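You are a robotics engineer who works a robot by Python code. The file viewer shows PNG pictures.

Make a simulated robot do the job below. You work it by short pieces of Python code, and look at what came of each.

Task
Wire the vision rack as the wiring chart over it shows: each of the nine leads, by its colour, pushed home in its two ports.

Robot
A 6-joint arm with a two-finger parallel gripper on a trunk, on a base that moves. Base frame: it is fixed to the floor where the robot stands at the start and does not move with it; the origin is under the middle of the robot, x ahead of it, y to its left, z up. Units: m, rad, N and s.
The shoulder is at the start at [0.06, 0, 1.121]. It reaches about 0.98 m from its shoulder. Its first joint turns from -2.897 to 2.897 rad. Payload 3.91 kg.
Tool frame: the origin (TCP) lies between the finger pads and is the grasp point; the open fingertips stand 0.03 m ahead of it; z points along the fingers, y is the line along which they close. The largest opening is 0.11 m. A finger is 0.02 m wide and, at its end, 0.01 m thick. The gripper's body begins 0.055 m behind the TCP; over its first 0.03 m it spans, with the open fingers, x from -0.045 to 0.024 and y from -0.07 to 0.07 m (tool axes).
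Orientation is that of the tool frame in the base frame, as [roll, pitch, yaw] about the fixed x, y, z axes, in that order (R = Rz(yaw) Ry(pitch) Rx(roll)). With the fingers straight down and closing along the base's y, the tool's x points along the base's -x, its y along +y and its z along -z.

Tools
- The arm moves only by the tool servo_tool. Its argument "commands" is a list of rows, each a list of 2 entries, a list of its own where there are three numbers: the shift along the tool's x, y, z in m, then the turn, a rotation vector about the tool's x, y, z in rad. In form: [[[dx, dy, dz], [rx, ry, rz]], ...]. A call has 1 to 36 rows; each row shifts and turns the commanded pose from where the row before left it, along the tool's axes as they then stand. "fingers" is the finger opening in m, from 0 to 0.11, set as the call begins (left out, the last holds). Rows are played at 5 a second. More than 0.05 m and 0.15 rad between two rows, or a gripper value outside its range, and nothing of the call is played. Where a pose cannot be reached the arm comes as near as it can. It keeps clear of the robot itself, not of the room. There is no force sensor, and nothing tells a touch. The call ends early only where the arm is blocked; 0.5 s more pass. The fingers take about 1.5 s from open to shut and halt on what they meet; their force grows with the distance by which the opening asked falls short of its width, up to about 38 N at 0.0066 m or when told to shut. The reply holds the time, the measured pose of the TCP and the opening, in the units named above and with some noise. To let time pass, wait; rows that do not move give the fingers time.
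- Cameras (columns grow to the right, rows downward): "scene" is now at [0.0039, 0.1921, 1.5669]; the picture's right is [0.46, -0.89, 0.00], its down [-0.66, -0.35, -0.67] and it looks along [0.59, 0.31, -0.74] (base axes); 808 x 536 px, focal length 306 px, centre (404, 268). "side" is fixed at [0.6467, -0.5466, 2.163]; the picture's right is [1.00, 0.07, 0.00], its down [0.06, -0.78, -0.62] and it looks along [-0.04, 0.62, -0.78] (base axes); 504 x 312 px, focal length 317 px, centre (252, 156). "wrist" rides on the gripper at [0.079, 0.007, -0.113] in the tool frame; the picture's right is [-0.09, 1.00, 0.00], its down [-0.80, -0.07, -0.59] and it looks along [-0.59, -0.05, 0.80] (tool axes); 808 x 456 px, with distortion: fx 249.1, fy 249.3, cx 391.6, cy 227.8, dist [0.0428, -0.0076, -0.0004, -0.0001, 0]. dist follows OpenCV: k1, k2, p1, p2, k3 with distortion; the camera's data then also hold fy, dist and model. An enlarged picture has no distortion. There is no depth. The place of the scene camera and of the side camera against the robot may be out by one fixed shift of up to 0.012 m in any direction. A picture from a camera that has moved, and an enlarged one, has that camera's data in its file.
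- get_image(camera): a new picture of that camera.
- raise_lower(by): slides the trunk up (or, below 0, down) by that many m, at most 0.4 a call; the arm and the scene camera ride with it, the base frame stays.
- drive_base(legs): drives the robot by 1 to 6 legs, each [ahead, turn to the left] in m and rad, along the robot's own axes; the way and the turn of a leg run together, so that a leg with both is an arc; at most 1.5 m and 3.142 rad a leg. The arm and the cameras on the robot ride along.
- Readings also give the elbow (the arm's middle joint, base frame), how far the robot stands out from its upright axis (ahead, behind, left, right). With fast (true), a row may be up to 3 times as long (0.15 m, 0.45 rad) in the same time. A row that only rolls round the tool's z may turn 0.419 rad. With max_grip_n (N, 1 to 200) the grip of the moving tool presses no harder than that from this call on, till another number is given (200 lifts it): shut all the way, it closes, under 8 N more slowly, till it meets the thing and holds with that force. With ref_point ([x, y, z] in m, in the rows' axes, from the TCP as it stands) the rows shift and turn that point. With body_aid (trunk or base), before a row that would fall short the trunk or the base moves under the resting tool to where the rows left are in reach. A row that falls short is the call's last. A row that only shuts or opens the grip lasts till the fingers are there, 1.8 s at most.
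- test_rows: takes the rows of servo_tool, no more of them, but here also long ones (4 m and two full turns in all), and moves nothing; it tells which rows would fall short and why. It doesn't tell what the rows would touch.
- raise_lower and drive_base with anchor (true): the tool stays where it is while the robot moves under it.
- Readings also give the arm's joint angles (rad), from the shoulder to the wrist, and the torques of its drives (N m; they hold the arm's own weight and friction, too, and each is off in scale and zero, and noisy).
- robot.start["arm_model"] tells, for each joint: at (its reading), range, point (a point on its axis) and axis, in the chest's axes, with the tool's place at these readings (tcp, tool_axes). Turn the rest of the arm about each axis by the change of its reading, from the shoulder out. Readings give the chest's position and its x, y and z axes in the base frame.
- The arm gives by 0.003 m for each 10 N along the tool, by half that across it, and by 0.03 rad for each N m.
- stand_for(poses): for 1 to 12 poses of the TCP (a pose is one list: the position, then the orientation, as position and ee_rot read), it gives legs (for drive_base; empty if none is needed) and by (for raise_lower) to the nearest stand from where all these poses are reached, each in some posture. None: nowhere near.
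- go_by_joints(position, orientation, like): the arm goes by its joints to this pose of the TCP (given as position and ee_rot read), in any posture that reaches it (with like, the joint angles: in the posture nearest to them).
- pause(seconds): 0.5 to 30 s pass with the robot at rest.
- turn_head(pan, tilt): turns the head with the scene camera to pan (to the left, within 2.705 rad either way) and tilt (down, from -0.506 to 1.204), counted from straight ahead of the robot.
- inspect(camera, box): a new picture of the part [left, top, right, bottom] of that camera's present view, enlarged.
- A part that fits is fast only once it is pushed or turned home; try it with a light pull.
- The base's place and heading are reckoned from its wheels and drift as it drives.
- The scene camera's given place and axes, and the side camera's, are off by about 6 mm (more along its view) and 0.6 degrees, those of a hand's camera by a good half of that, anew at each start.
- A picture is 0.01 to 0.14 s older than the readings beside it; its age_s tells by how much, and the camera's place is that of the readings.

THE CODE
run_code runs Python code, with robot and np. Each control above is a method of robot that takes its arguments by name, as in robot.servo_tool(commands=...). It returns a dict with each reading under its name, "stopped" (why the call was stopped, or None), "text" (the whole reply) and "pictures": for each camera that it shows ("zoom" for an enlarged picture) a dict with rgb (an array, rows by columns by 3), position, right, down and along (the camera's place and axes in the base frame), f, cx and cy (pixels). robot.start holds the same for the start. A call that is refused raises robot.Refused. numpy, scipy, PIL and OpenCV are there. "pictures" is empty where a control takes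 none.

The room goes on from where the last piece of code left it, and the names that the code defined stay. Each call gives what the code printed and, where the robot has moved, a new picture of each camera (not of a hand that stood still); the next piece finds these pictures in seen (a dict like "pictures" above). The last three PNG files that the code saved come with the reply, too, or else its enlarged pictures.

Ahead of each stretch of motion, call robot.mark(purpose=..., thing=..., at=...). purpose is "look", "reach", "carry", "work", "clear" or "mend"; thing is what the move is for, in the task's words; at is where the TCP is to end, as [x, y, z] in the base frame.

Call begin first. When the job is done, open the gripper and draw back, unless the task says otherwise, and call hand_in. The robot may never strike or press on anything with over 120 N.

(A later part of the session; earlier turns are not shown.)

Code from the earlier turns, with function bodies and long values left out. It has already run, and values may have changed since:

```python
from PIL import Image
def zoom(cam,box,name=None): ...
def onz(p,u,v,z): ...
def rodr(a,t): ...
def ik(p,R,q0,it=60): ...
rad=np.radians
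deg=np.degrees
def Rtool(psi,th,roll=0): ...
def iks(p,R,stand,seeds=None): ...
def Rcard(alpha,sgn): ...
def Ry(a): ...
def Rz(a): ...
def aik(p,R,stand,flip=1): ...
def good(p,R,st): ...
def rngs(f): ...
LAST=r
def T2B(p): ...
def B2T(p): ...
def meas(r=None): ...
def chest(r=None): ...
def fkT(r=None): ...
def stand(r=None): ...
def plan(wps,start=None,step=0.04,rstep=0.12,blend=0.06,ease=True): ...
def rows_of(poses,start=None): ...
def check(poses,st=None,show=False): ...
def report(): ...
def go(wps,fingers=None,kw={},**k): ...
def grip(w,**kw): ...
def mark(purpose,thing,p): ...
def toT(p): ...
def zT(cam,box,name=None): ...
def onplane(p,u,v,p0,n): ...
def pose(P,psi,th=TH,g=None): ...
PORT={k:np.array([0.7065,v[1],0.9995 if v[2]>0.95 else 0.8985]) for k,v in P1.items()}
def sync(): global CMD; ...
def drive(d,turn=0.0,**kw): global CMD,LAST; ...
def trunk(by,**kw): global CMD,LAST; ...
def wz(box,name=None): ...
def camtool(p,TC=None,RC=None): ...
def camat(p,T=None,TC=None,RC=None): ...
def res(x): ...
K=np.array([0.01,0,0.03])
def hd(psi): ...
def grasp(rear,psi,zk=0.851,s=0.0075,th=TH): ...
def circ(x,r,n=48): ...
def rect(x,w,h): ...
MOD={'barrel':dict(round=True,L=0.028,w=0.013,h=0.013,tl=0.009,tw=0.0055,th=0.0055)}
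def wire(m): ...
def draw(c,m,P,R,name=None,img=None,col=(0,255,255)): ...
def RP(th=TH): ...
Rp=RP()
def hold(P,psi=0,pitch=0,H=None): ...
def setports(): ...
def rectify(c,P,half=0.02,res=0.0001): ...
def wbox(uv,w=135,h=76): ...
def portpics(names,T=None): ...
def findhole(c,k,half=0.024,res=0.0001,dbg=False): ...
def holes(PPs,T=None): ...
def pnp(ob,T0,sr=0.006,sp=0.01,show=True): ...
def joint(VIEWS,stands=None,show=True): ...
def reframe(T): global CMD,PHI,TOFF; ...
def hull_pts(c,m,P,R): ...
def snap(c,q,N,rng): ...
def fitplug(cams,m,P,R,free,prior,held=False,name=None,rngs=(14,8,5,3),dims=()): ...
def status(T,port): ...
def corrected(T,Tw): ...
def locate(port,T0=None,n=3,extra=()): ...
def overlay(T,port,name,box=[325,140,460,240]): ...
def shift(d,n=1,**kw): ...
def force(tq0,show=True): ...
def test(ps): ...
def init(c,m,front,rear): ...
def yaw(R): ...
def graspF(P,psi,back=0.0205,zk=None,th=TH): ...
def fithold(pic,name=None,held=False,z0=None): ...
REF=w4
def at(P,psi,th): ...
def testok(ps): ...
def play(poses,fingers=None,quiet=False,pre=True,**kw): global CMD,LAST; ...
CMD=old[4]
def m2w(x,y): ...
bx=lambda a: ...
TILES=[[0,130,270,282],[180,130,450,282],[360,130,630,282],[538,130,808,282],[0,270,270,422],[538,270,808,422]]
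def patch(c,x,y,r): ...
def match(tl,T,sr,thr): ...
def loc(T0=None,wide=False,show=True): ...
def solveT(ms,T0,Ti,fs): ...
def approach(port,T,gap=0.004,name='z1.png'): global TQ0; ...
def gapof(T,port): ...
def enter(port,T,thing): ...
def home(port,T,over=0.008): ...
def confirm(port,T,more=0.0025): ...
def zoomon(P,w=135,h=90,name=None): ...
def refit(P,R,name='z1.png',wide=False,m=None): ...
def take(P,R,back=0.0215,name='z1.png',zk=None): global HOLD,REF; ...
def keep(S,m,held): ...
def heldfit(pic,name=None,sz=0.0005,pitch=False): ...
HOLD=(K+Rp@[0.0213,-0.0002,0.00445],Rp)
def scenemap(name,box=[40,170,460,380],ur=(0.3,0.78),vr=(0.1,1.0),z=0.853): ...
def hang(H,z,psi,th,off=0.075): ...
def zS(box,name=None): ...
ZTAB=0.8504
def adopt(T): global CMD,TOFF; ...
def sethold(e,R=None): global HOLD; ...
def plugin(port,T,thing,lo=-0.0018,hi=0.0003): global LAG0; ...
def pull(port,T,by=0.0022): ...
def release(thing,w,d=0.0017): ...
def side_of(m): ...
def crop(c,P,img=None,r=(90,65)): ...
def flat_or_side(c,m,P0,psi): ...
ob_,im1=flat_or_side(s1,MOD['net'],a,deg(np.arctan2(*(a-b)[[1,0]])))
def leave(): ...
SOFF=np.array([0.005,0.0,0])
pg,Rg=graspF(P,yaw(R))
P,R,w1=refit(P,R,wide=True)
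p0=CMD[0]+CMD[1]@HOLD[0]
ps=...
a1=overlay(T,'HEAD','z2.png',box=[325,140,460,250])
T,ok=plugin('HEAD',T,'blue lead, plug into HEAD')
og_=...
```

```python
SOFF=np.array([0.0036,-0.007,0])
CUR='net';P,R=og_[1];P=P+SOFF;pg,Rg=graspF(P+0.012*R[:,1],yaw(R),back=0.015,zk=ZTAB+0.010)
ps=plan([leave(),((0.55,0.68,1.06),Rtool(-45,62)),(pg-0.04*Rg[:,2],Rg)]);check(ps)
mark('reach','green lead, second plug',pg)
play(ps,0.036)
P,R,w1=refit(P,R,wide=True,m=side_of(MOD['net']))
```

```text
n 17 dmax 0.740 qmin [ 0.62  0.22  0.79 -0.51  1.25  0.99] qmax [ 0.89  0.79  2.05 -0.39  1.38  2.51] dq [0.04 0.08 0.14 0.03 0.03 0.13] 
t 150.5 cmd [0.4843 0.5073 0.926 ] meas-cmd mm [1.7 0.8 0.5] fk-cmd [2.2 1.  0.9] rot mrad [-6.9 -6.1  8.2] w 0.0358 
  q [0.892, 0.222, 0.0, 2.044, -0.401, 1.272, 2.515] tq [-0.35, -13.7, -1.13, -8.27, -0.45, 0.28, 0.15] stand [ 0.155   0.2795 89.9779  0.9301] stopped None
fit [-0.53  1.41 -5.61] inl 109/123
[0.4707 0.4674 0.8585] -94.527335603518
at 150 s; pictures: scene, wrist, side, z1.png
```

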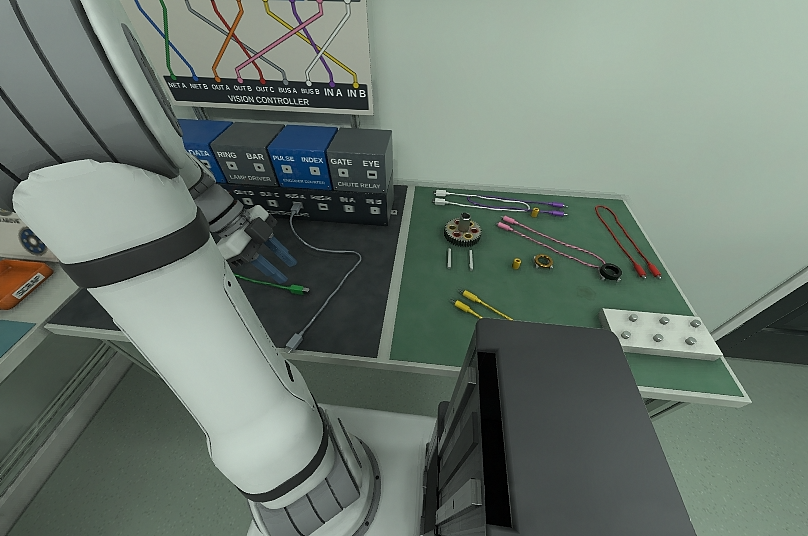

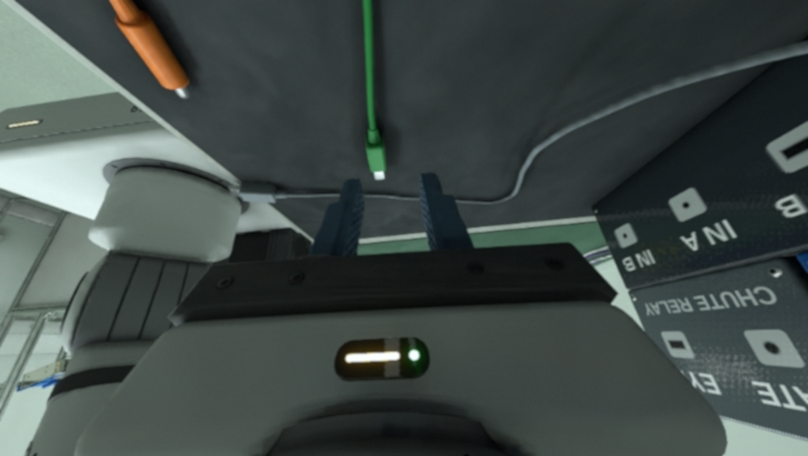

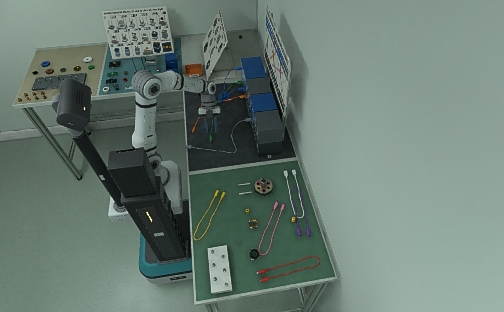

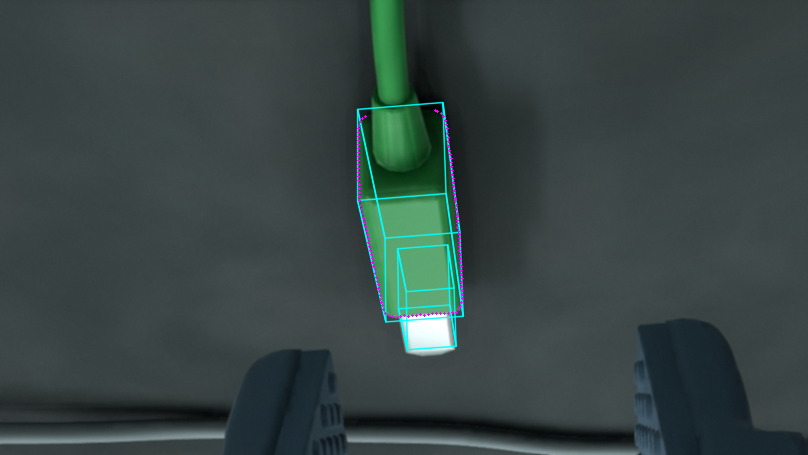

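```python
def tipover(P,R,sgn=1,w=0.036):
    y0=w/2-0.006-0.0025
    g=lambda y,z:graspF(P+sgn*y*R[:,1],yaw(R),back=0.016,zk=ZTAB+z)
    ps=plan([g(y0,0.009)],step=0.02)+[g(y0+0.002,0.009),g(y0+0.005,0.0105),g(y0+0.009,0.0128),g(y0+0.013,0.0145),g(y0+0.017,0.015),g(y0+0.015,0.018),g(0.016,0.019)]
    play(ps)
mark('work','green lead, second plug tipped flat',graspF(P+0.014*R[:,1],yaw(R))[0])
tipover(P,R)
p=wz([325,125,460,215],'z1.png')
```

```text
t 152.9 cmd [0.4885 0.4884 0.9004] meas-cmd mm [ 1.6 -1.5  1.2] fk-cmd [ 2.4 -1.3  1.3] rot mrad [ 0.3 -4.   6.3] w 0.0358 
  q [0.939, 0.241, 0.0, 2.1, -0.428, 1.189, 2.515] tq [0.09, -13.64, -1.04, -7.55, -0.41, 0.24, 0.16] stand [ 0.155   0.2794 89.9779  0.9301] stopped None
at 153 s; pictures: scene, wrist, side, z1.png
```

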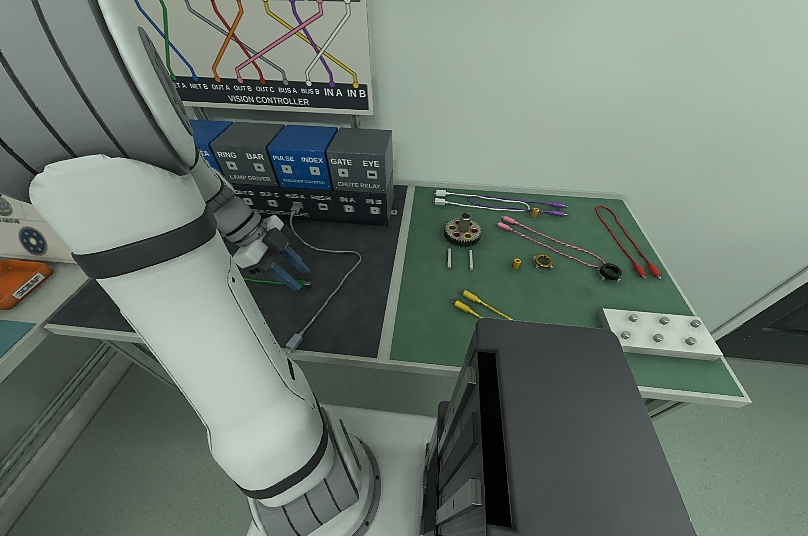

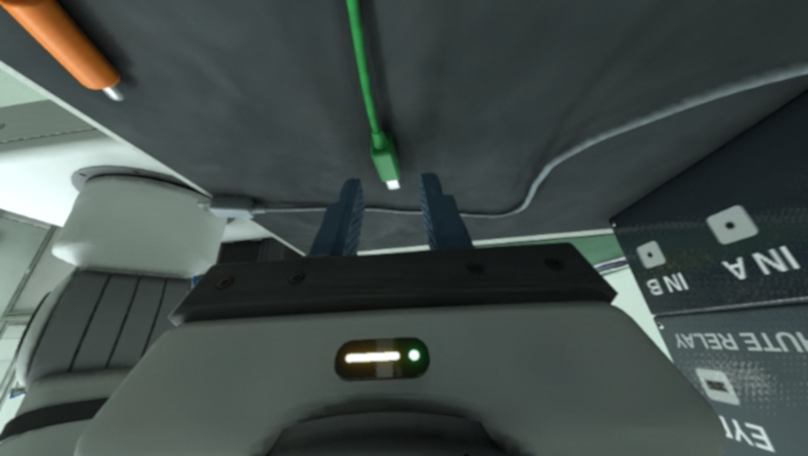

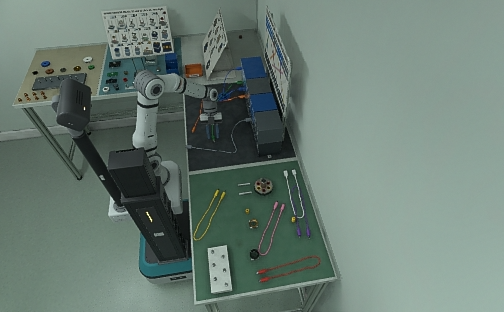

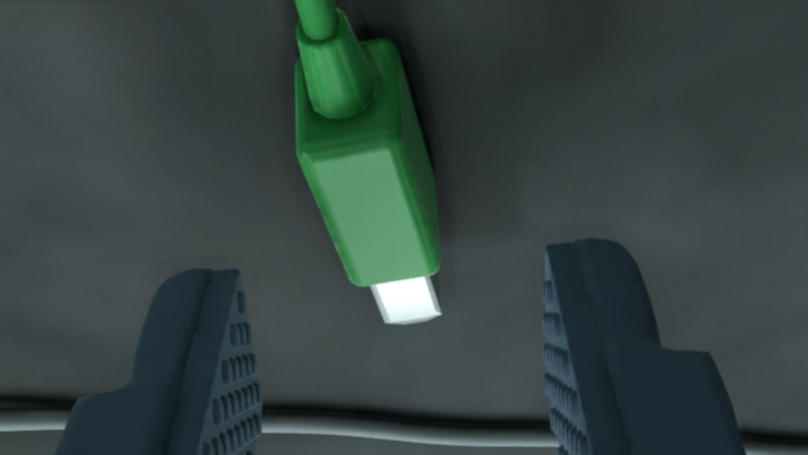

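```python
MOD['netS']=side_of(MOD['net']);CUR='netS';m=MOD[CUR]
c=camat(p);P,R=init(c,m,(398,281),(346,150));P,R,_=fitplug([c],m,P,R,[0,1,5],[.005,.005,.1],name='z1.png');print(P,yaw(R))
ROLL=0
def hold(P,psi=0,pitch=0,H=None,roll=None):
    hp,hR=H or HOLD;roll=ROLL if roll is None else roll
    R=Rz(rad(psi))@Ry(-rad(pitch))@rodr(np.array([1.,0,0]),rad(roll))@hR.T
    return np.array(P,float)-R@hp,R
sethold([0.0215,0,0.007])
pg,Rg=graspF(P,yaw(R));p0=pg+Rg@HOLD[0]
def gpath(start): return plan([at(p0+[0.003,0.01,0.05],yaw(R),60),hold((0.59,0.60,1.06),-25,roll=25),hold((0.645,0.76,1.04),0,roll=75),hold(PORT['LINE']-[0.035,0,0],roll=90)],step=0.035,start=start)
ps=gpath((pg,Rg));check(ps,show=True);check([hold(PORT['LINE']+[0.01,0,0],roll=90)])
testok([(pg,Rg)]+ps)
```

```text
fit [ 0.26 -0.31 -9.32] inl 118/123
[0.4872 0.4715 0.8585] -86.44592632220693
[0.4863 0.5009 0.8954] [ 0.89  0.24  2.12 -0.46  1.15  2.46] 0.442
[0.4881 0.5063 0.9209] [ 0.88  0.21  2.08 -0.45  1.21  2.43] 0.455
[0.4934 0.5147 0.9424] [ 0.86  0.17  2.06 -0.47  1.22  2.38] 0.463
[0.5006 0.5241 0.9574] [ 0.84  0.14  2.05 -0.5   1.19  2.32] 0.464
[0.5078 0.5336 0.9724] [ 0.83  0.1   2.05 -0.53  1.15  2.26] 0.466
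[0.515  0.543  0.9873] [ 0.82  0.07  2.04 -0.56  1.1   2.19] 0.467
[0.5222 0.5525 1.0023] [ 0.81  0.04  2.04 -0.58  1.05  2.11] 0.469
[0.5294 0.5619 1.0173] [ 0.81  0.01  2.03 -0.59  0.99  2.03] 0.471
[0.5366 0.5714 1.0322] [ 0.82 -0.01  2.03 -0.6   0.92  1.95] 0.473
[0.5439 0.5808 1.0472] [ 0.83 -0.04  2.02 -0.59  0.86  1.85] 0.475
[0.551  0.5904 1.0616] [ 0.84 -0.06  2.01 -0.56  0.78  1.74] 0.478
[0.5581 0.6017 1.0713] [ 0.86 -0.07  2.01 -0.52  0.69  1.64] 0.478
[0.5651 0.6147 1.0756] [ 0.88 -0.07  2.01 -0.45  0.58  1.55] 0.476
[0.5719 0.6296 1.0746] [ 0.9  -0.06  2.03 -0.34  0.45  1.45] 0.471
[0.5786 0.6455 1.0704] [ 0.93 -0.04  2.05 -0.16  0.31  1.29] 0.464
[0.5853 0.6615 1.0661] [ 0.95 -0.02  2.07  0.26  0.19  0.89] 0.458
[0.5921 0.6774 1.0619] [ 0.97  0.02  2.09  1.23  0.15 -0.07] 0.454
[0.5988 0.6934 1.0577] [ 0.98  0.06  2.1   1.91  0.25 -0.73] 0.45
[0.6055 0.7093 1.0535] [ 1.    0.11  2.1   2.16  0.39 -0.96] 0.45
[0.6124 0.7254 1.0489] [ 1.    0.17  2.09  2.28  0.54 -1.07] 0.451
[0.621  0.7445 1.0384] [ 1.    0.25  2.08  2.39  0.69 -1.16] 0.456
[0.632  0.7675 1.0203] [ 0.98  0.36  2.05  2.51  0.84 -1.22] 0.465
[0.6398 0.7835 1.0068] [ 0.96  0.44  2.02  2.59  0.93 -1.25] 0.474
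[0.6437 0.7915 1.    ] [ 0.95  0.47  2.    2.62  0.98 -1.26] 0.479
n 24 dmax 0.479 qmin [ 0.81 -0.07  2.   -0.6   0.15 -1.26] qmax [1.   0.47 2.12 2.62 1.22 2.46] dq [0.02 0.1  0.04 0.97 0.15 0.96] 
n 1 dmax 0.516 qmin [ 1.    0.54  1.88  2.54  0.95 -1.19] qmax [ 1.    0.54  1.88  2.54  0.95 -1.19] dq
at 153 s; pictures: scene, wrist, side, z1.png
```

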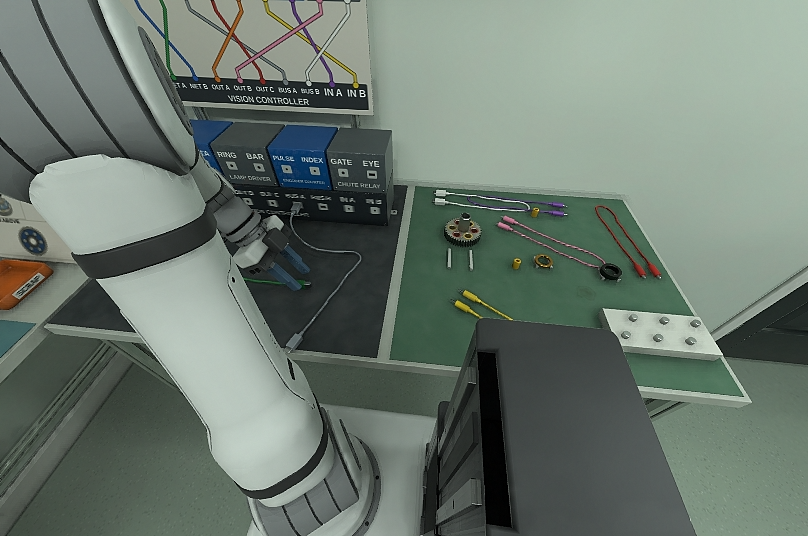

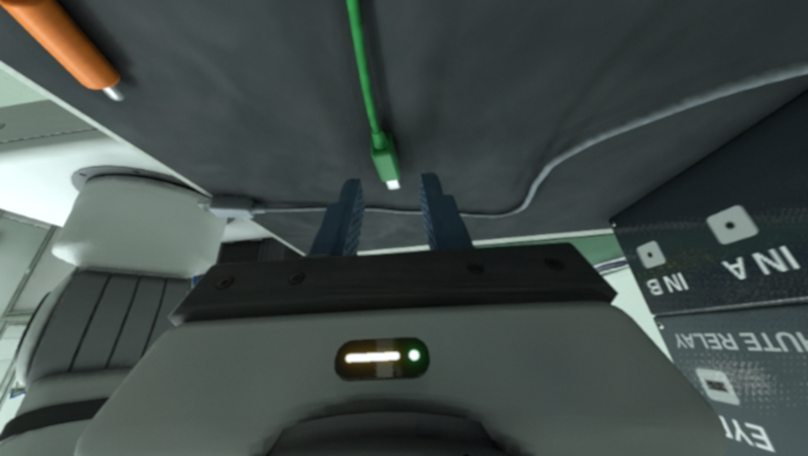

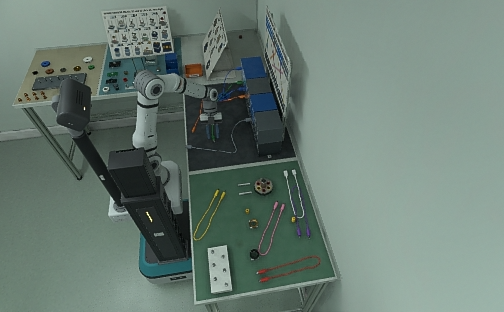

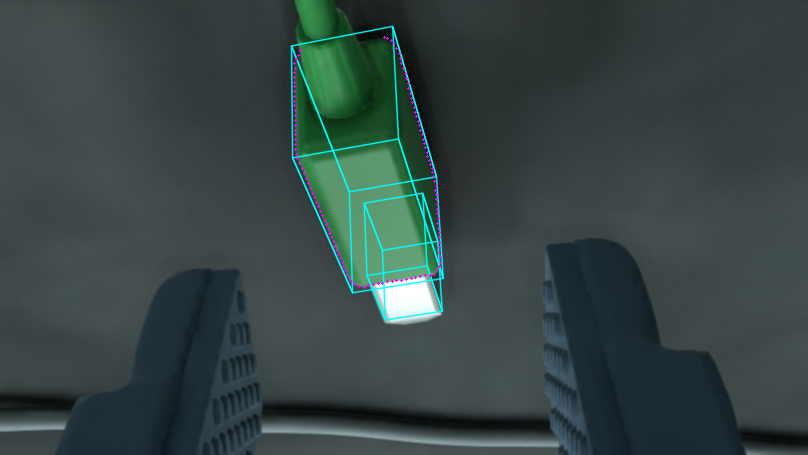

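```python
def gpath(start): return plan([at(p0+[0.003,0.01,0.05],yaw(R),60),hold((0.585,0.60,1.06),-8,roll=15),hold((0.625,0.73,1.045),18,roll=60),hold(PORT['LINE']-[0.035,0,0],roll=90)],step=0.035,rstep=0.10,start=start,blend=0.1)
Q=check(gpath((pg,Rg)));print(np.round(Q[:,4],2),np.round(Q[:,5],2))
assert Q[:,5].min()>0.28
mark('reach','green lead, second plug',pg)
take(P,R)
assert 0.0095<LAST['width']<0.0125
mark('carry','green lead, plug to LINE',hold(PORT['LINE'],roll=90)[0])
play(gpath(CMD));ROLL=90
TILES0=TILES;TILES=TILES0+[[0,0,270,152],[180,0,450,152],[360,0,630,152],[538,0,808,152]]
T=loc(wide=True);status(T,'LINE');a1=overlay(T,'LINE','z2.png',box=[325,140,460,250])
e,H=heldfit(a1);heldfit(a1,sz=0.003,pitch=True)
zS([180,60,300,160],'z3.png');
```

```text
n 33 dmax 0.488 qmin [ 0.82 -0.07  1.97 -0.56  0.5  -1.26] qmax [1.12 0.47 2.12 2.62 1.23 2.46] dq [0.03 0.05 0.04 0.25 0.07 0.24] 
[-0.46 -0.45 -0.46 -0.49 -0.51 -0.53 -0.55 -0.56 -0.56 -0.56 -0.56 -0.54 -0.51 -0.47 -0.41 -0.33 -0.22 -0.08  0.11  0.34  0.59  0.85  1.07  1.27  1.44  1.61
  1.78  1.95  2.14  2.31  2.47  2.57  2.62] [1.15 1.21 1.23 1.21 1.18 1.15 1.12 1.09 1.05 1.01 0.97 0.92 0.88 0.83 0.78 0.73 0.67 0.61 0.56 0.52 0.5  0.51 0.55 0.61 0.65 0.69 0.73 0.76 0.8  0.85 0.91
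 0.95 0.98]
t 154.8 cmd [0.4854 0.4993 0.8823] meas-cmd mm [ 1.1  0.6 -0.7] fk-cmd [ 1.6 -0.5  0.7] rot mrad [-2.3 -2.4  0.2] w 0.0111 
  q [0.892, 0.26, 0.0, 2.138, -0.476, 1.114, 2.48] tq [0.45, -13.87, -1.31, -6.89, -0.5, 0.16, 0.22] stand [ 0.155   0.2795 89.9779  0.9301] stopped None
fit [-3.2   0.54  2.19 -1.99] inl 113/116
in hand [18.3043  0.5366  9.2739]
t 161.9 cmd [0.6469 0.7938 1.    ] meas-cmd mm [1.  0.2 0.4] fk-cmd [ 1.  -0.8  0.5] rot mrad [ 0.4 -4.9  1.8] w 0.0111 
  q [0.955, 0.483, 0.0, 1.99, 2.611, 0.976, -1.257] tq [-0.41, -19.4, -1.11, -7.98, 0.28, 0.79, 0.19] stand [ 0.155   0.2794 89.9779  0.9301] stopped None
loc n 36 inl 36 med 0.04 mm T-CMD mm [ 0.52 -2.   -0.9 ] mrad [ 2.8 -4.8  3.3]
LINE tip-port mm [-23.55  -1.88  -0.67] face gap 34.55 roll,pitch,yaw deg [90.16 -0.28  0.19]
fit [ 1.2   0.14 -1.01] inl 61/77
held fit [19.5065  0.1359  8.2639] HOLD [18.3043  0.      9.2739]
fit [ 0.8   0.17 -1.17 83.46] inl 71/84
held fit [19.1066  0.1672  8.1008] HOLD [18.3043  0.      9.2739]
at 162 s; pictures: scene, wrist, side, z1.png, z2.png, z3.png
```

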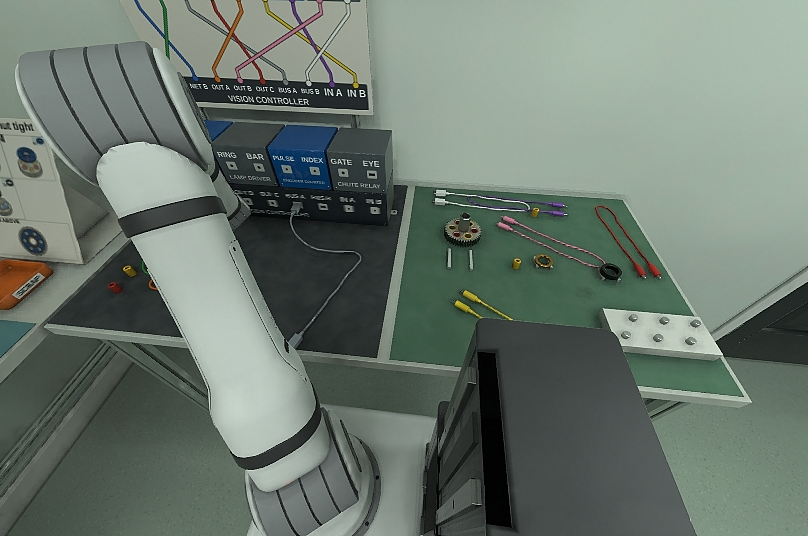

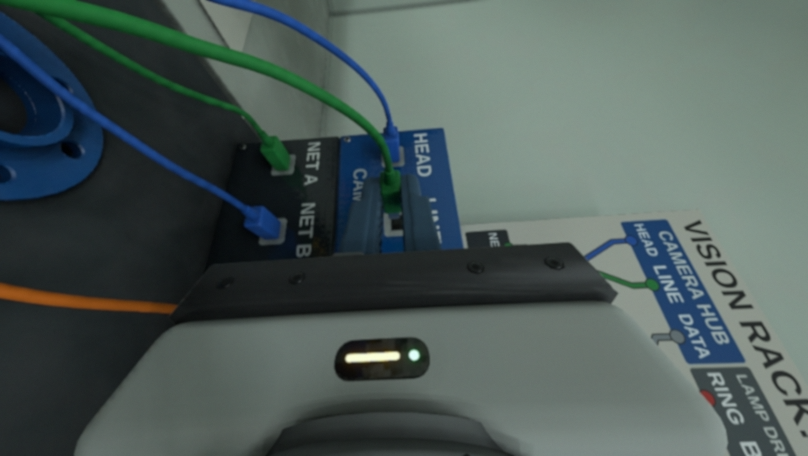

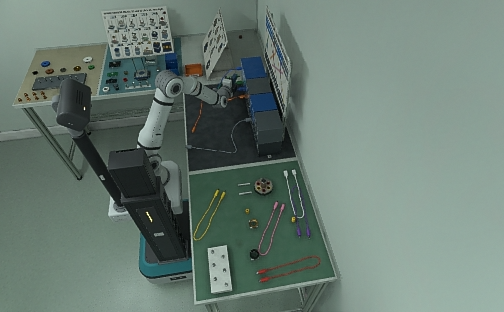

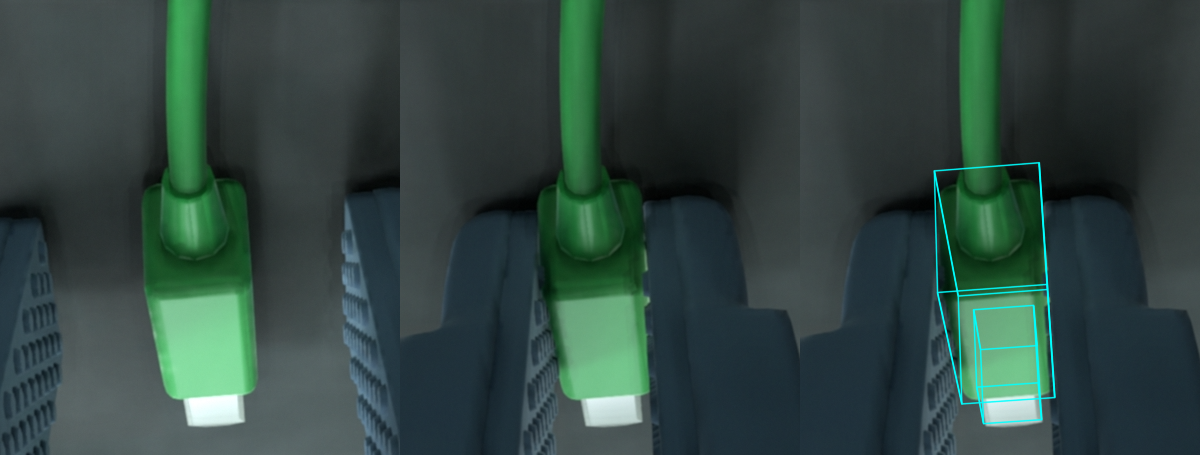

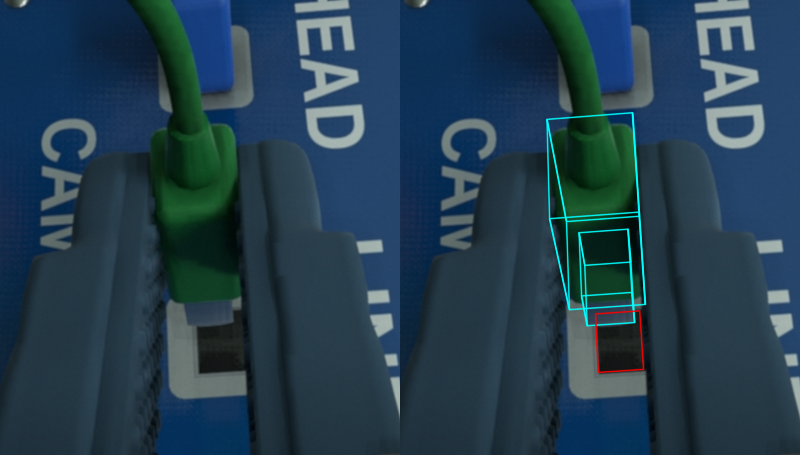

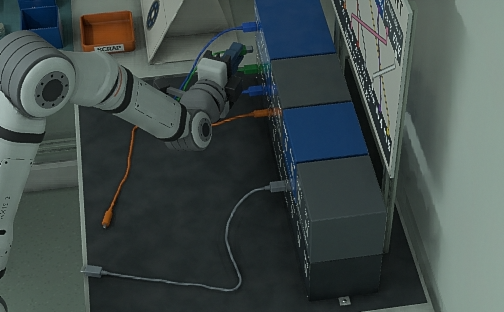

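```python
ms=dict(MOD['netS'],w=0.0124,h=0.016,L=0.027)
H0=(K+Rp@[0.0225,-0.0001,0.0064],Rp)
for pic,nm in((REF,'z1.png'),(a1,'z2.png')):
    P_,R_,mm=fitplug([camtool(pic)],ms,*H0,[0,1,2],[.003,.001,.00005,.001,.001],held=True,name=nm,dims=('L','w'),rngs=(9,6,4,3));print(Rp.T@(P_-K)*1e3,mm['L'],mm['w'])
P_,R_,mm=fitplug([camtool(a1)],ms,*H0,[0,1,2],[.003,.001,.003],held=True,rngs=(9,6,4,3));print(Rp.T@(P_-K)*1e3)
```

```text
fit [ 1.76 -0.32  0.    0.81 -0.65] inl 66/78
[24.2601 -0.4216  6.4008] 0.027813480103041546 0.011752263955880108
fit [ 0.79  0.03  0.   -0.09  0.05] inl 71/82
[23.2863 -0.0684  6.4003] 0.02691107125974832 0.012451430598463193
fit [0.7  0.04 0.07] inl 72/81
[23.1981 -0.0569  6.4723]
at 162 s; pictures: z1.png, z2.png
```

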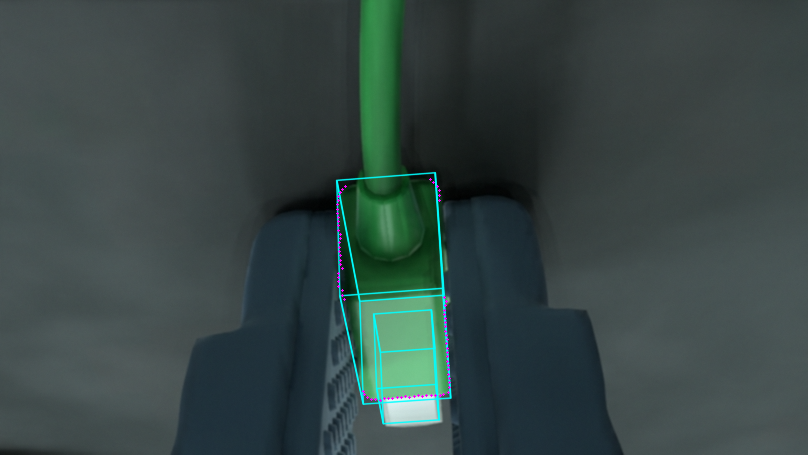

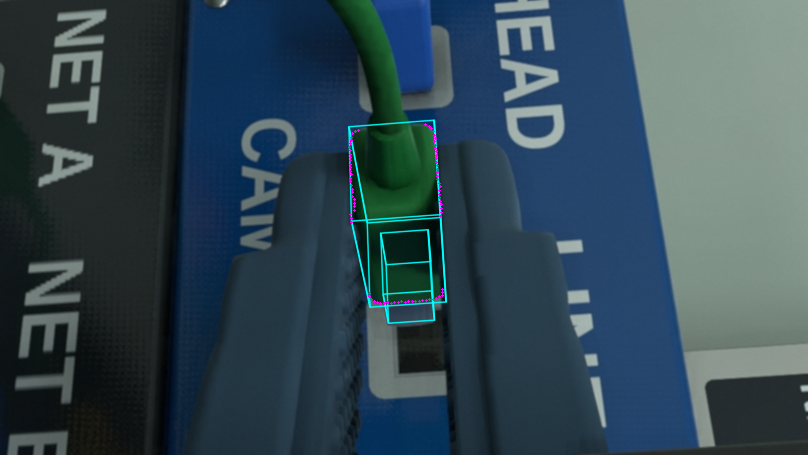

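```python
MOD['netS']=ms
adopt(T);sethold([0.0232,-0.00007,0.00645])
T,ok=plugin('LINE',T,'green lead, plug into LINE');print(ok)
```

```text
loc n 36 inl 36 med 0.04 mm T-CMD mm [-0.06  0.65 -0.94] mrad [2.2 2.3 4.1]
LINE tip-port mm [-4.12  0.75 -1.11] face gap 15.12 roll,pitch,yaw deg [90.04  0.27  0.14]
loc n 39 inl 39 med 0.04 mm T-CMD mm [-1.93  1.01 -0.18] mrad [2.4 6.5 8.9]
LINE tip-port mm [2.52 0.55 0.59] face gap 8.48 roll,pitch,yaw deg [90.02  0.24  0.27]
force on plug N [ 5.3  2.1 -0.6]
loc n 41 inl 41 med 0.04 mm T-CMD mm [-8.9   0.68 -0.29] mrad [-1.   3.4 18.8]
LINE tip-port mm [11.42  0.62  0.52] face gap -0.42 roll,pitch,yaw deg [89.82  0.06  0.84]
force on plug N [21.6  3.6  0.1]
lag 0.008833959542598246
LINE tip-port mm [11.38  0.52  0.5 ] face gap -0.38 roll,pitch,yaw deg [89.95  0.08 -0.19]
force on plug N [-3.8  0.1 -1.6]
came out by 0.04 mm
True
at 165 s; pictures: scene, wrist, side, z3.png
```

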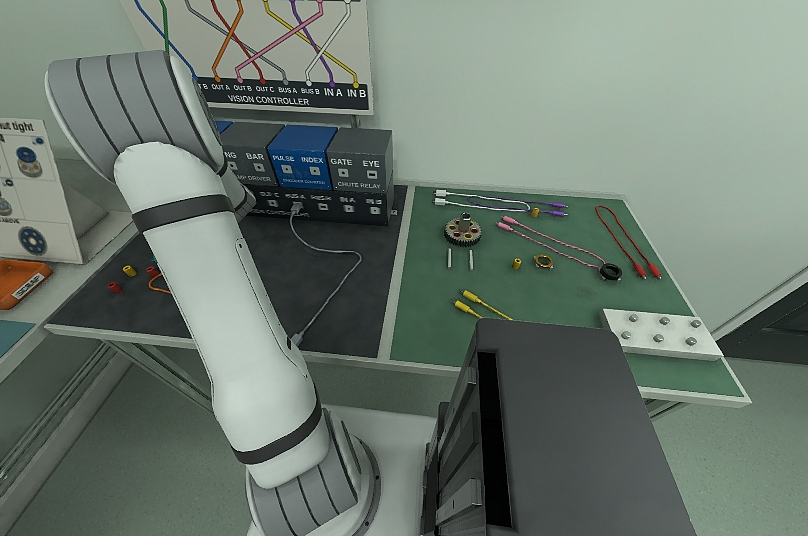

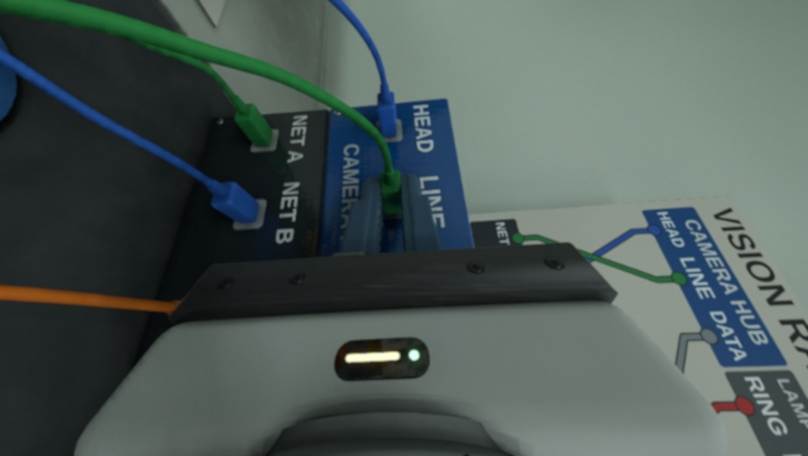

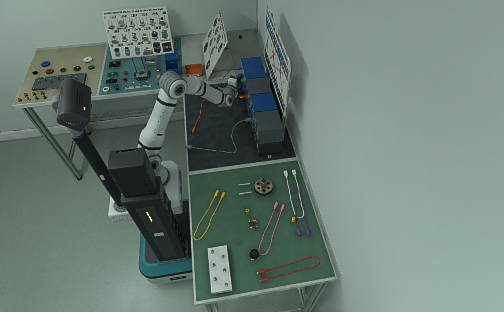

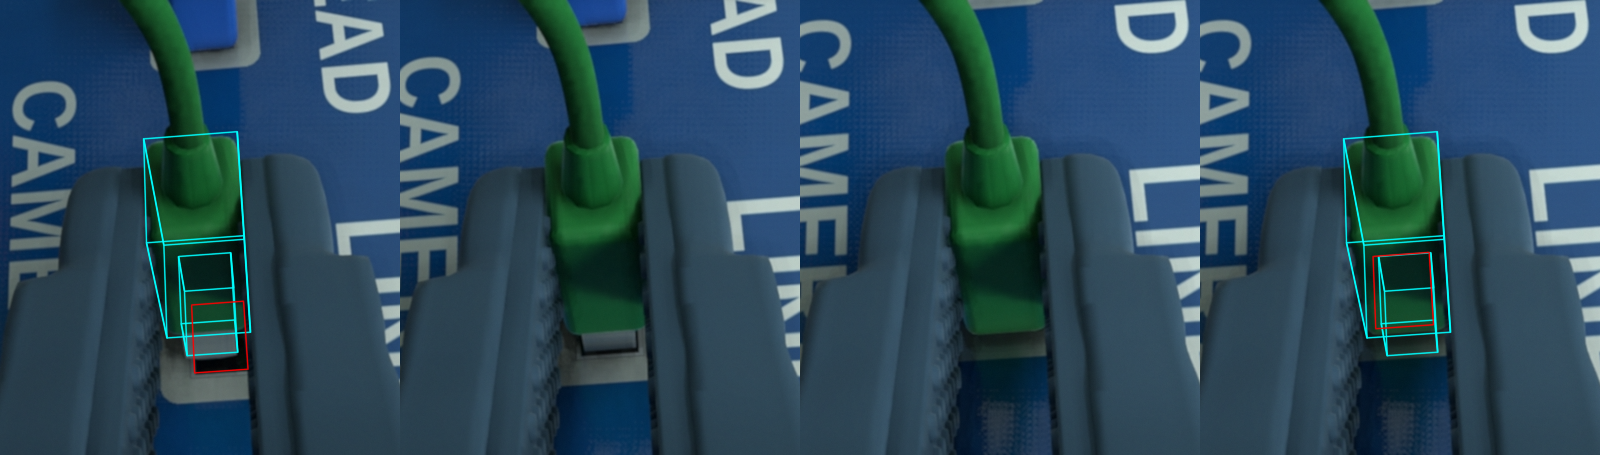

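```python
release('green lead, plug in LINE',0.023);ROLL=0;TILES=TILES0
s1=zT('scene',[470,185,605,275],'z2.png')
CUR='barrel';m=MOD[CUR]
def guess(c,m,tip,rear):
    """pixels of the body's front-face centre and rear-face centre"""
    z=ZTAB+m['h']/2;a=onz(c,*tip,z);b=onz(c,*rear,z);psi=deg(np.arctan2(a[1]-b[1],a[0]-b[0]));return (a+b)/2+hd(psi)*m['L']/2,Rz(rad(psi))
S=toT(robot.get_image(camera='scene')['pictures']['scene'])
P,R=guess(S,m,(504,218),(515,222.5));P,R,_=fitplug([s1],m,P,R,[0,1,5],[.005,.005,.2],rngs=(20,12,8,5,3),name='z1.png');print(P,yaw(R))
P=P+SOFF;pg,Rg=graspF(P,yaw(R))
lv=(CMD[0]-0.05*CMD[1][:,2]+[-0.01,0,0],CMD[1])
ps=plan([lv,hold((0.58,0.62,1.06),22,roll=50),((0.56,0.36,1.08),Rtool(40,62)),((0.66,0.08,1.03),Rtool(55,60)),(pg-0.05*Rg[:,2],Rg)],rstep=0.11,blend=0.08);Q=check(ps);print(np.round(Q[:,5],2));testok(ps)
```

```text
fit [ 1.97 -1.02 -7.18] inl 112/115
[0.768  0.025  0.8566] 59.62779867178306
n 31 dmax 0.727 qmin [ 1.   -0.15  0.9   0.48  0.83 -1.83] qmax [ 2.27  0.9   2.14  2.55  1.46 -0.61] dq [0.09 0.11 0.14 0.21 0.06 0.13] 
[0.97 1.01 0.97 0.91 0.86 0.84 0.83 0.85 0.88 0.92 0.95 0.98 1.   1.01 1.02 1.01 1.01 1.01 1.03 1.05 1.1  1.14 1.19 1.24 1.29 1.32 1.35 1.37 1.41 1.44 1.46]
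at 166 s; pictures: scene, wrist, side, z2.png, z1.png
```

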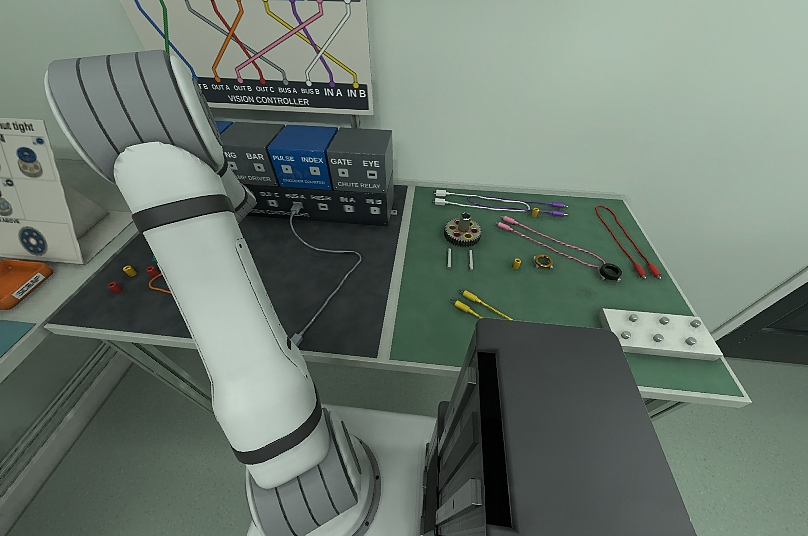

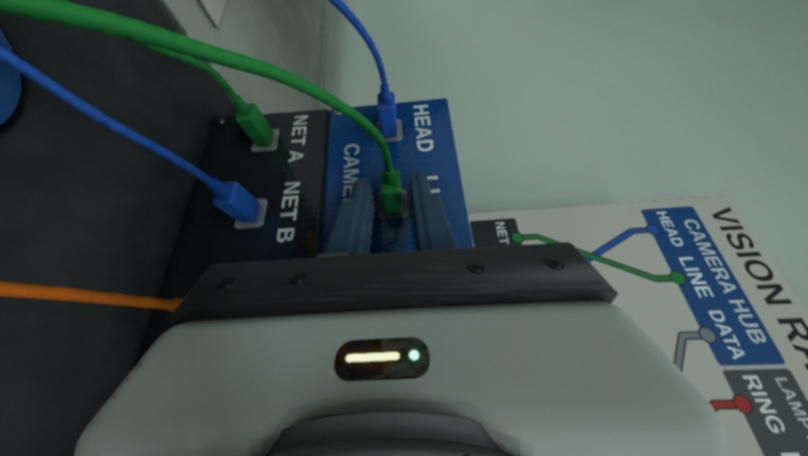

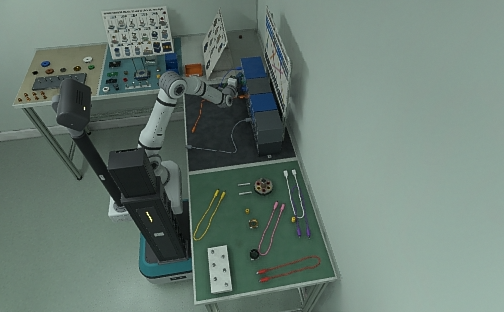

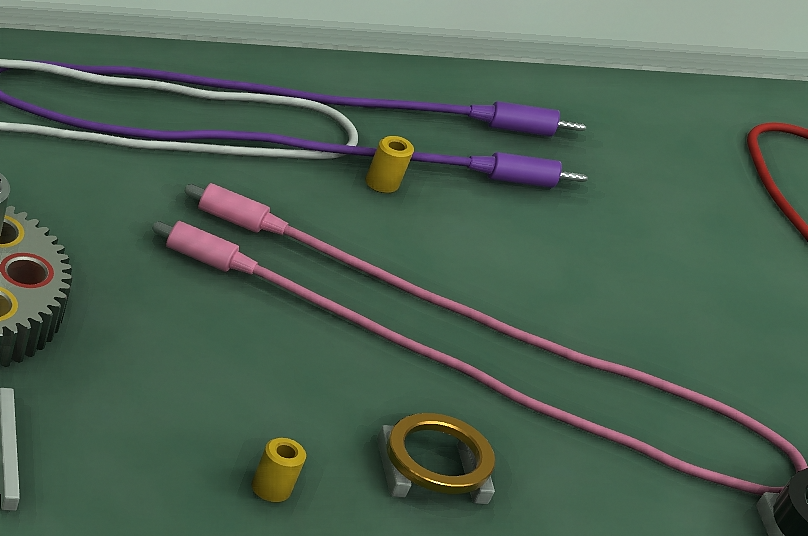

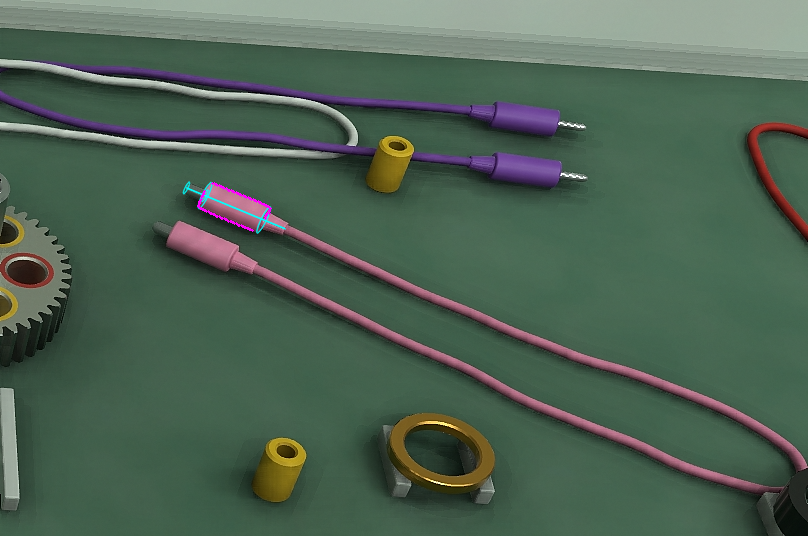

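```python
mark('reach','pink lead, first plug',pg)
play(ps,0.023)
P,R,w1=refit(P,R,wide=True)
zoom('scene',[90,130,290,330],'z2.png');
```

```text
t 173.3 cmd [ 0.7454 -0.0268  0.9256] meas-cmd mm [2.4 3.1 2.5] fk-cmd [1.8 2.5 2.9] rot mrad [-1.2 -0.9  0.9] w 0.0232 
  q [2.265, 0.895, 0.0, 0.895, 0.518, 1.463, -1.824] tq [0.04, -26.42, -1.15, -9.09, 0.34, -0.14, 0.26] stand [ 0.1538  0.2788 89.9779  0.9291] stopped None
fit [-3.61  0.39 -5.18] inl 94/108
[0.7694 0.0151 0.8566] 59.331217615103945
at 173 s; pictures: scene, wrist, side, z1.png, z2.png
```

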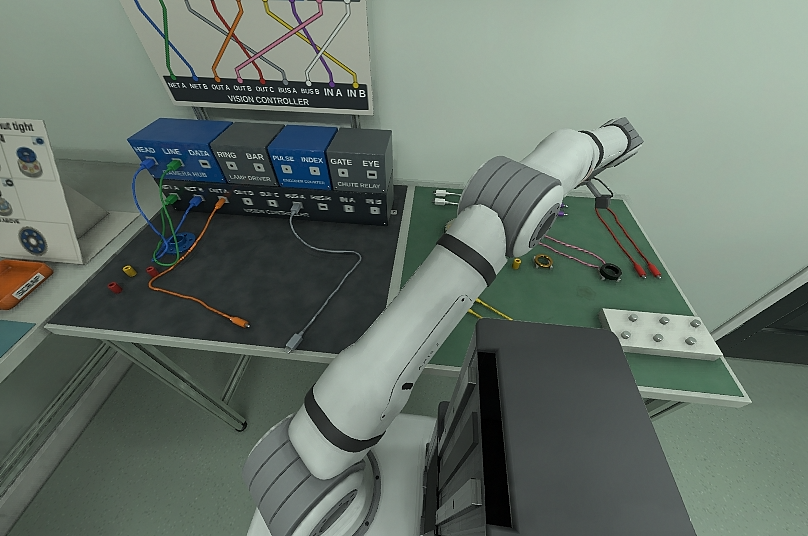

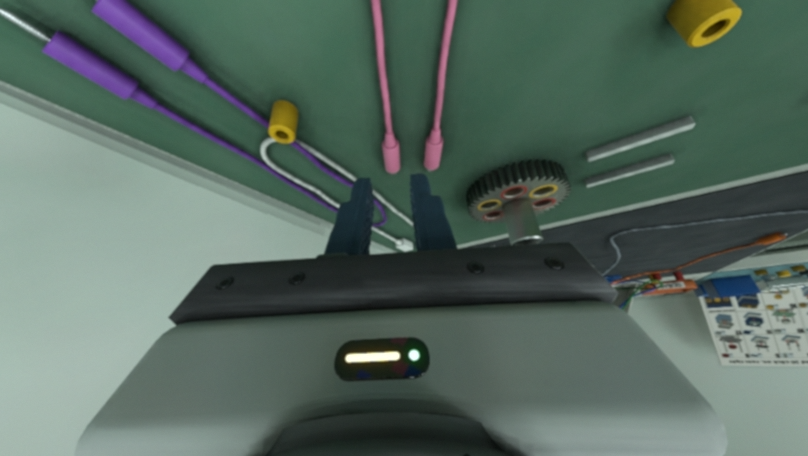

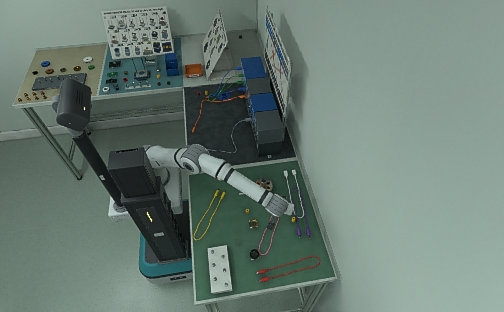

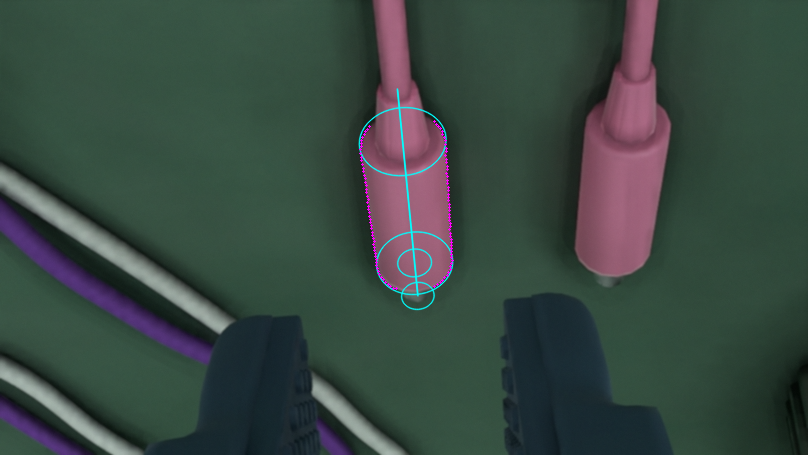

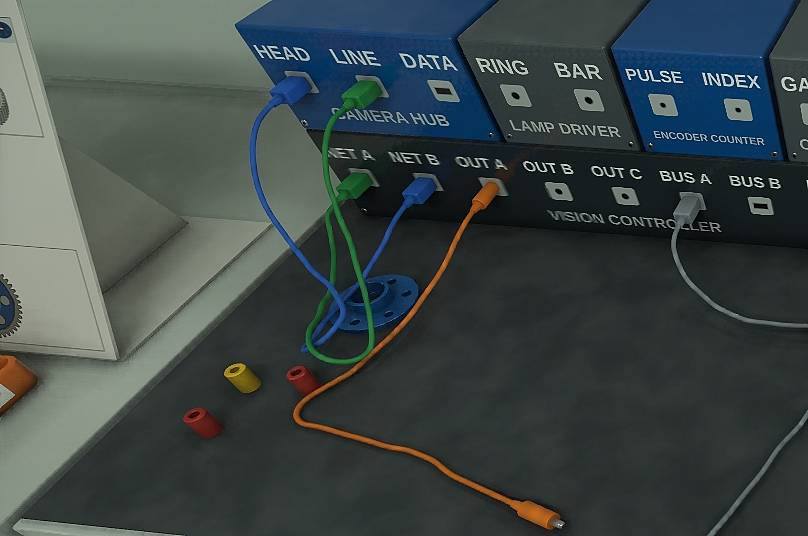

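```python
def resync():
    global CMD
    CMD=(0.6*fkT()[0]+0.4*meas()[0],CMD[1])
resync();P,R,w1=refit(P+[0.002,0.003,0],R,wide=True)
P2,R2,_=fitplug([camat(w1)],MOD[CUR],P,R,[0,1,2,5],[.01,.01,.005,.1]);print('z free',P2)
take(P,R,back=0.0208)
```

```text
fit [ 3.42 -0.23  0.71] inl 108/108
[0.7734 0.0209 0.8566] 59.37179907895331
fit [-0.43  0.01  0.34  0.23] inl 108/108
z free [0.7731 0.0205 0.8569]
t 175.2 cmd [ 0.7595 -0.0025  0.8823] meas-cmd mm [-0.2 -0.3  0.5] fk-cmd [-1.  -1.  -0.5] rot mrad [-0.3  0.7 -3.6] w 0.0103 
  q [2.232, 0.908, 0.0, 0.998, 0.534, 1.344, -1.847] tq [-0.03, -26.41, -1.04, -9.1, 0.45, -0.13, 0.21] stand [ 0.1537  0.2788 89.9779  0.9291] stopped None
fit [-0.06  0.01 -0.03 -3.84] inl 104/104
in hand [20.74    0.0117  5.1715]
at 175 s; pictures: scene, wrist, side, z1.png
```

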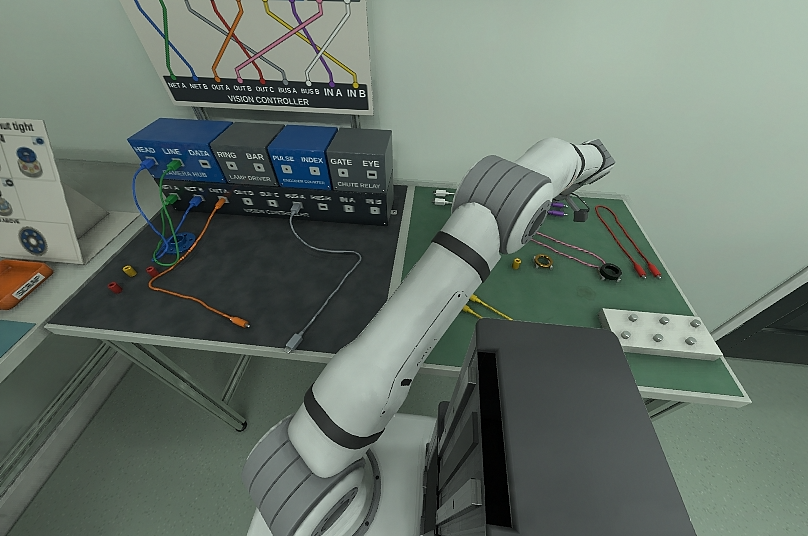

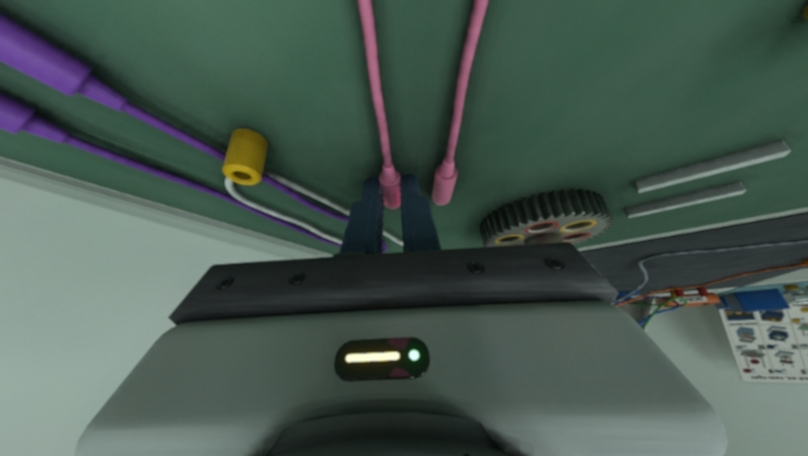

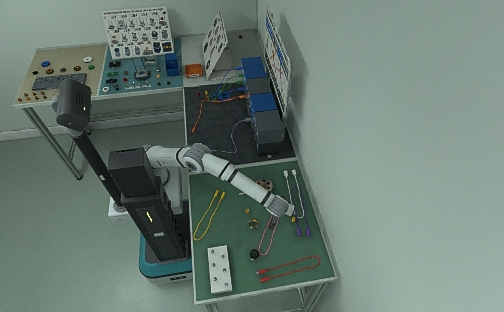

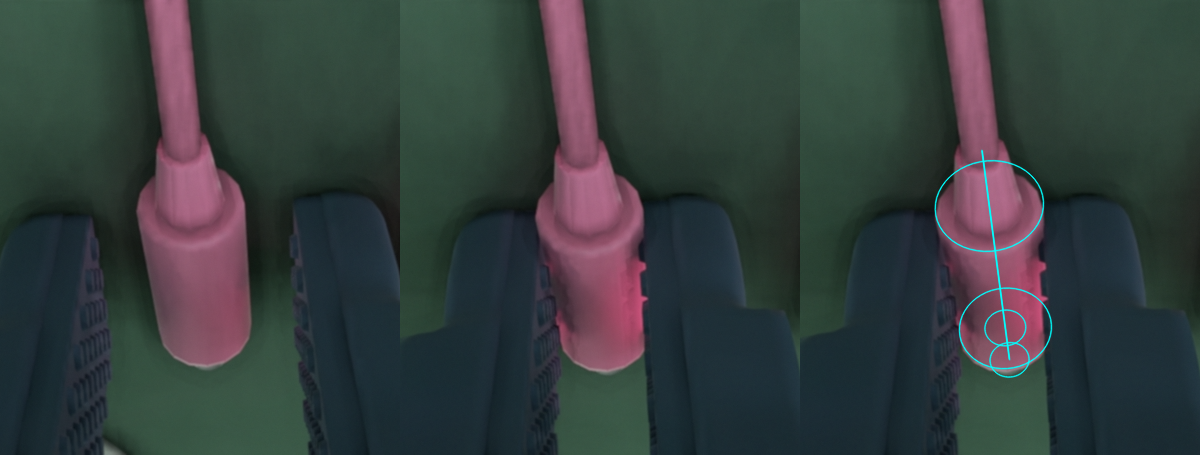

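```python
mark('carry','pink lead, plug to OUT B',hold(PORT['OUT B'])[0])
p0=CMD[0]+CMD[1]@HOLD[0]
ps=plan([at(p0+[-0.003,-0.005,0.05],59,60),hang((0.70,-0.07),1.06,40,48),hang((0.70,-0.04),1.24,0,25),hang((0.70,-0.015),1.39,-25,12),hang((0.66,0.0),1.46,-25,10)],step=0.033);check(ps)
ps2=plan([hang((0.53,0.08),1.46,-15,22),hang((0.48,0.30),1.44,20,38),hang((0.475,0.47),1.42,45,45)],step=0.03,rstep=0.1,start=ps[-1]);check(ps2);testok(ps+ps2)
play(ps)
zS([200,150,330,270],'z1.png');
```

```text
n 22 dmax 0.728 qmin [ 2.21  0.13  0.89  0.4   0.5  -1.83] qmax [ 2.37  0.9   1.24  0.97  1.48 -0.38] dq [0.03 0.06 0.06 0.17 0.1  0.2 ] 
n 21 dmax 0.701 qmin [ 1.34 -0.22  1.07  0.39  0.62 -0.61] qmax [ 2.33  0.11  1.19  0.61  1.52 -0.4 ] dq [0.1  0.05 0.03 0.04 0.09 0.04] 
t 180.1 cmd [ 0.67   -0.0047  1.4558] meas-cmd mm [-0.4  0.8  0.3] fk-cmd [0.2 1.6 0.1] rot mrad [-0.5  6.   2.2] w 0.0103 
  q [2.227, 0.134, 0.0, 1.058, 0.396, 0.599, -0.375] tq [-0.19, -13.41, -1.26, -9.34, 0.21, -1.42, 0.17] stand [ 0.1537  0.2789 89.9779  0.9291] stopped None
at 180 s; pictures: scene, wrist, side, z1.png
```

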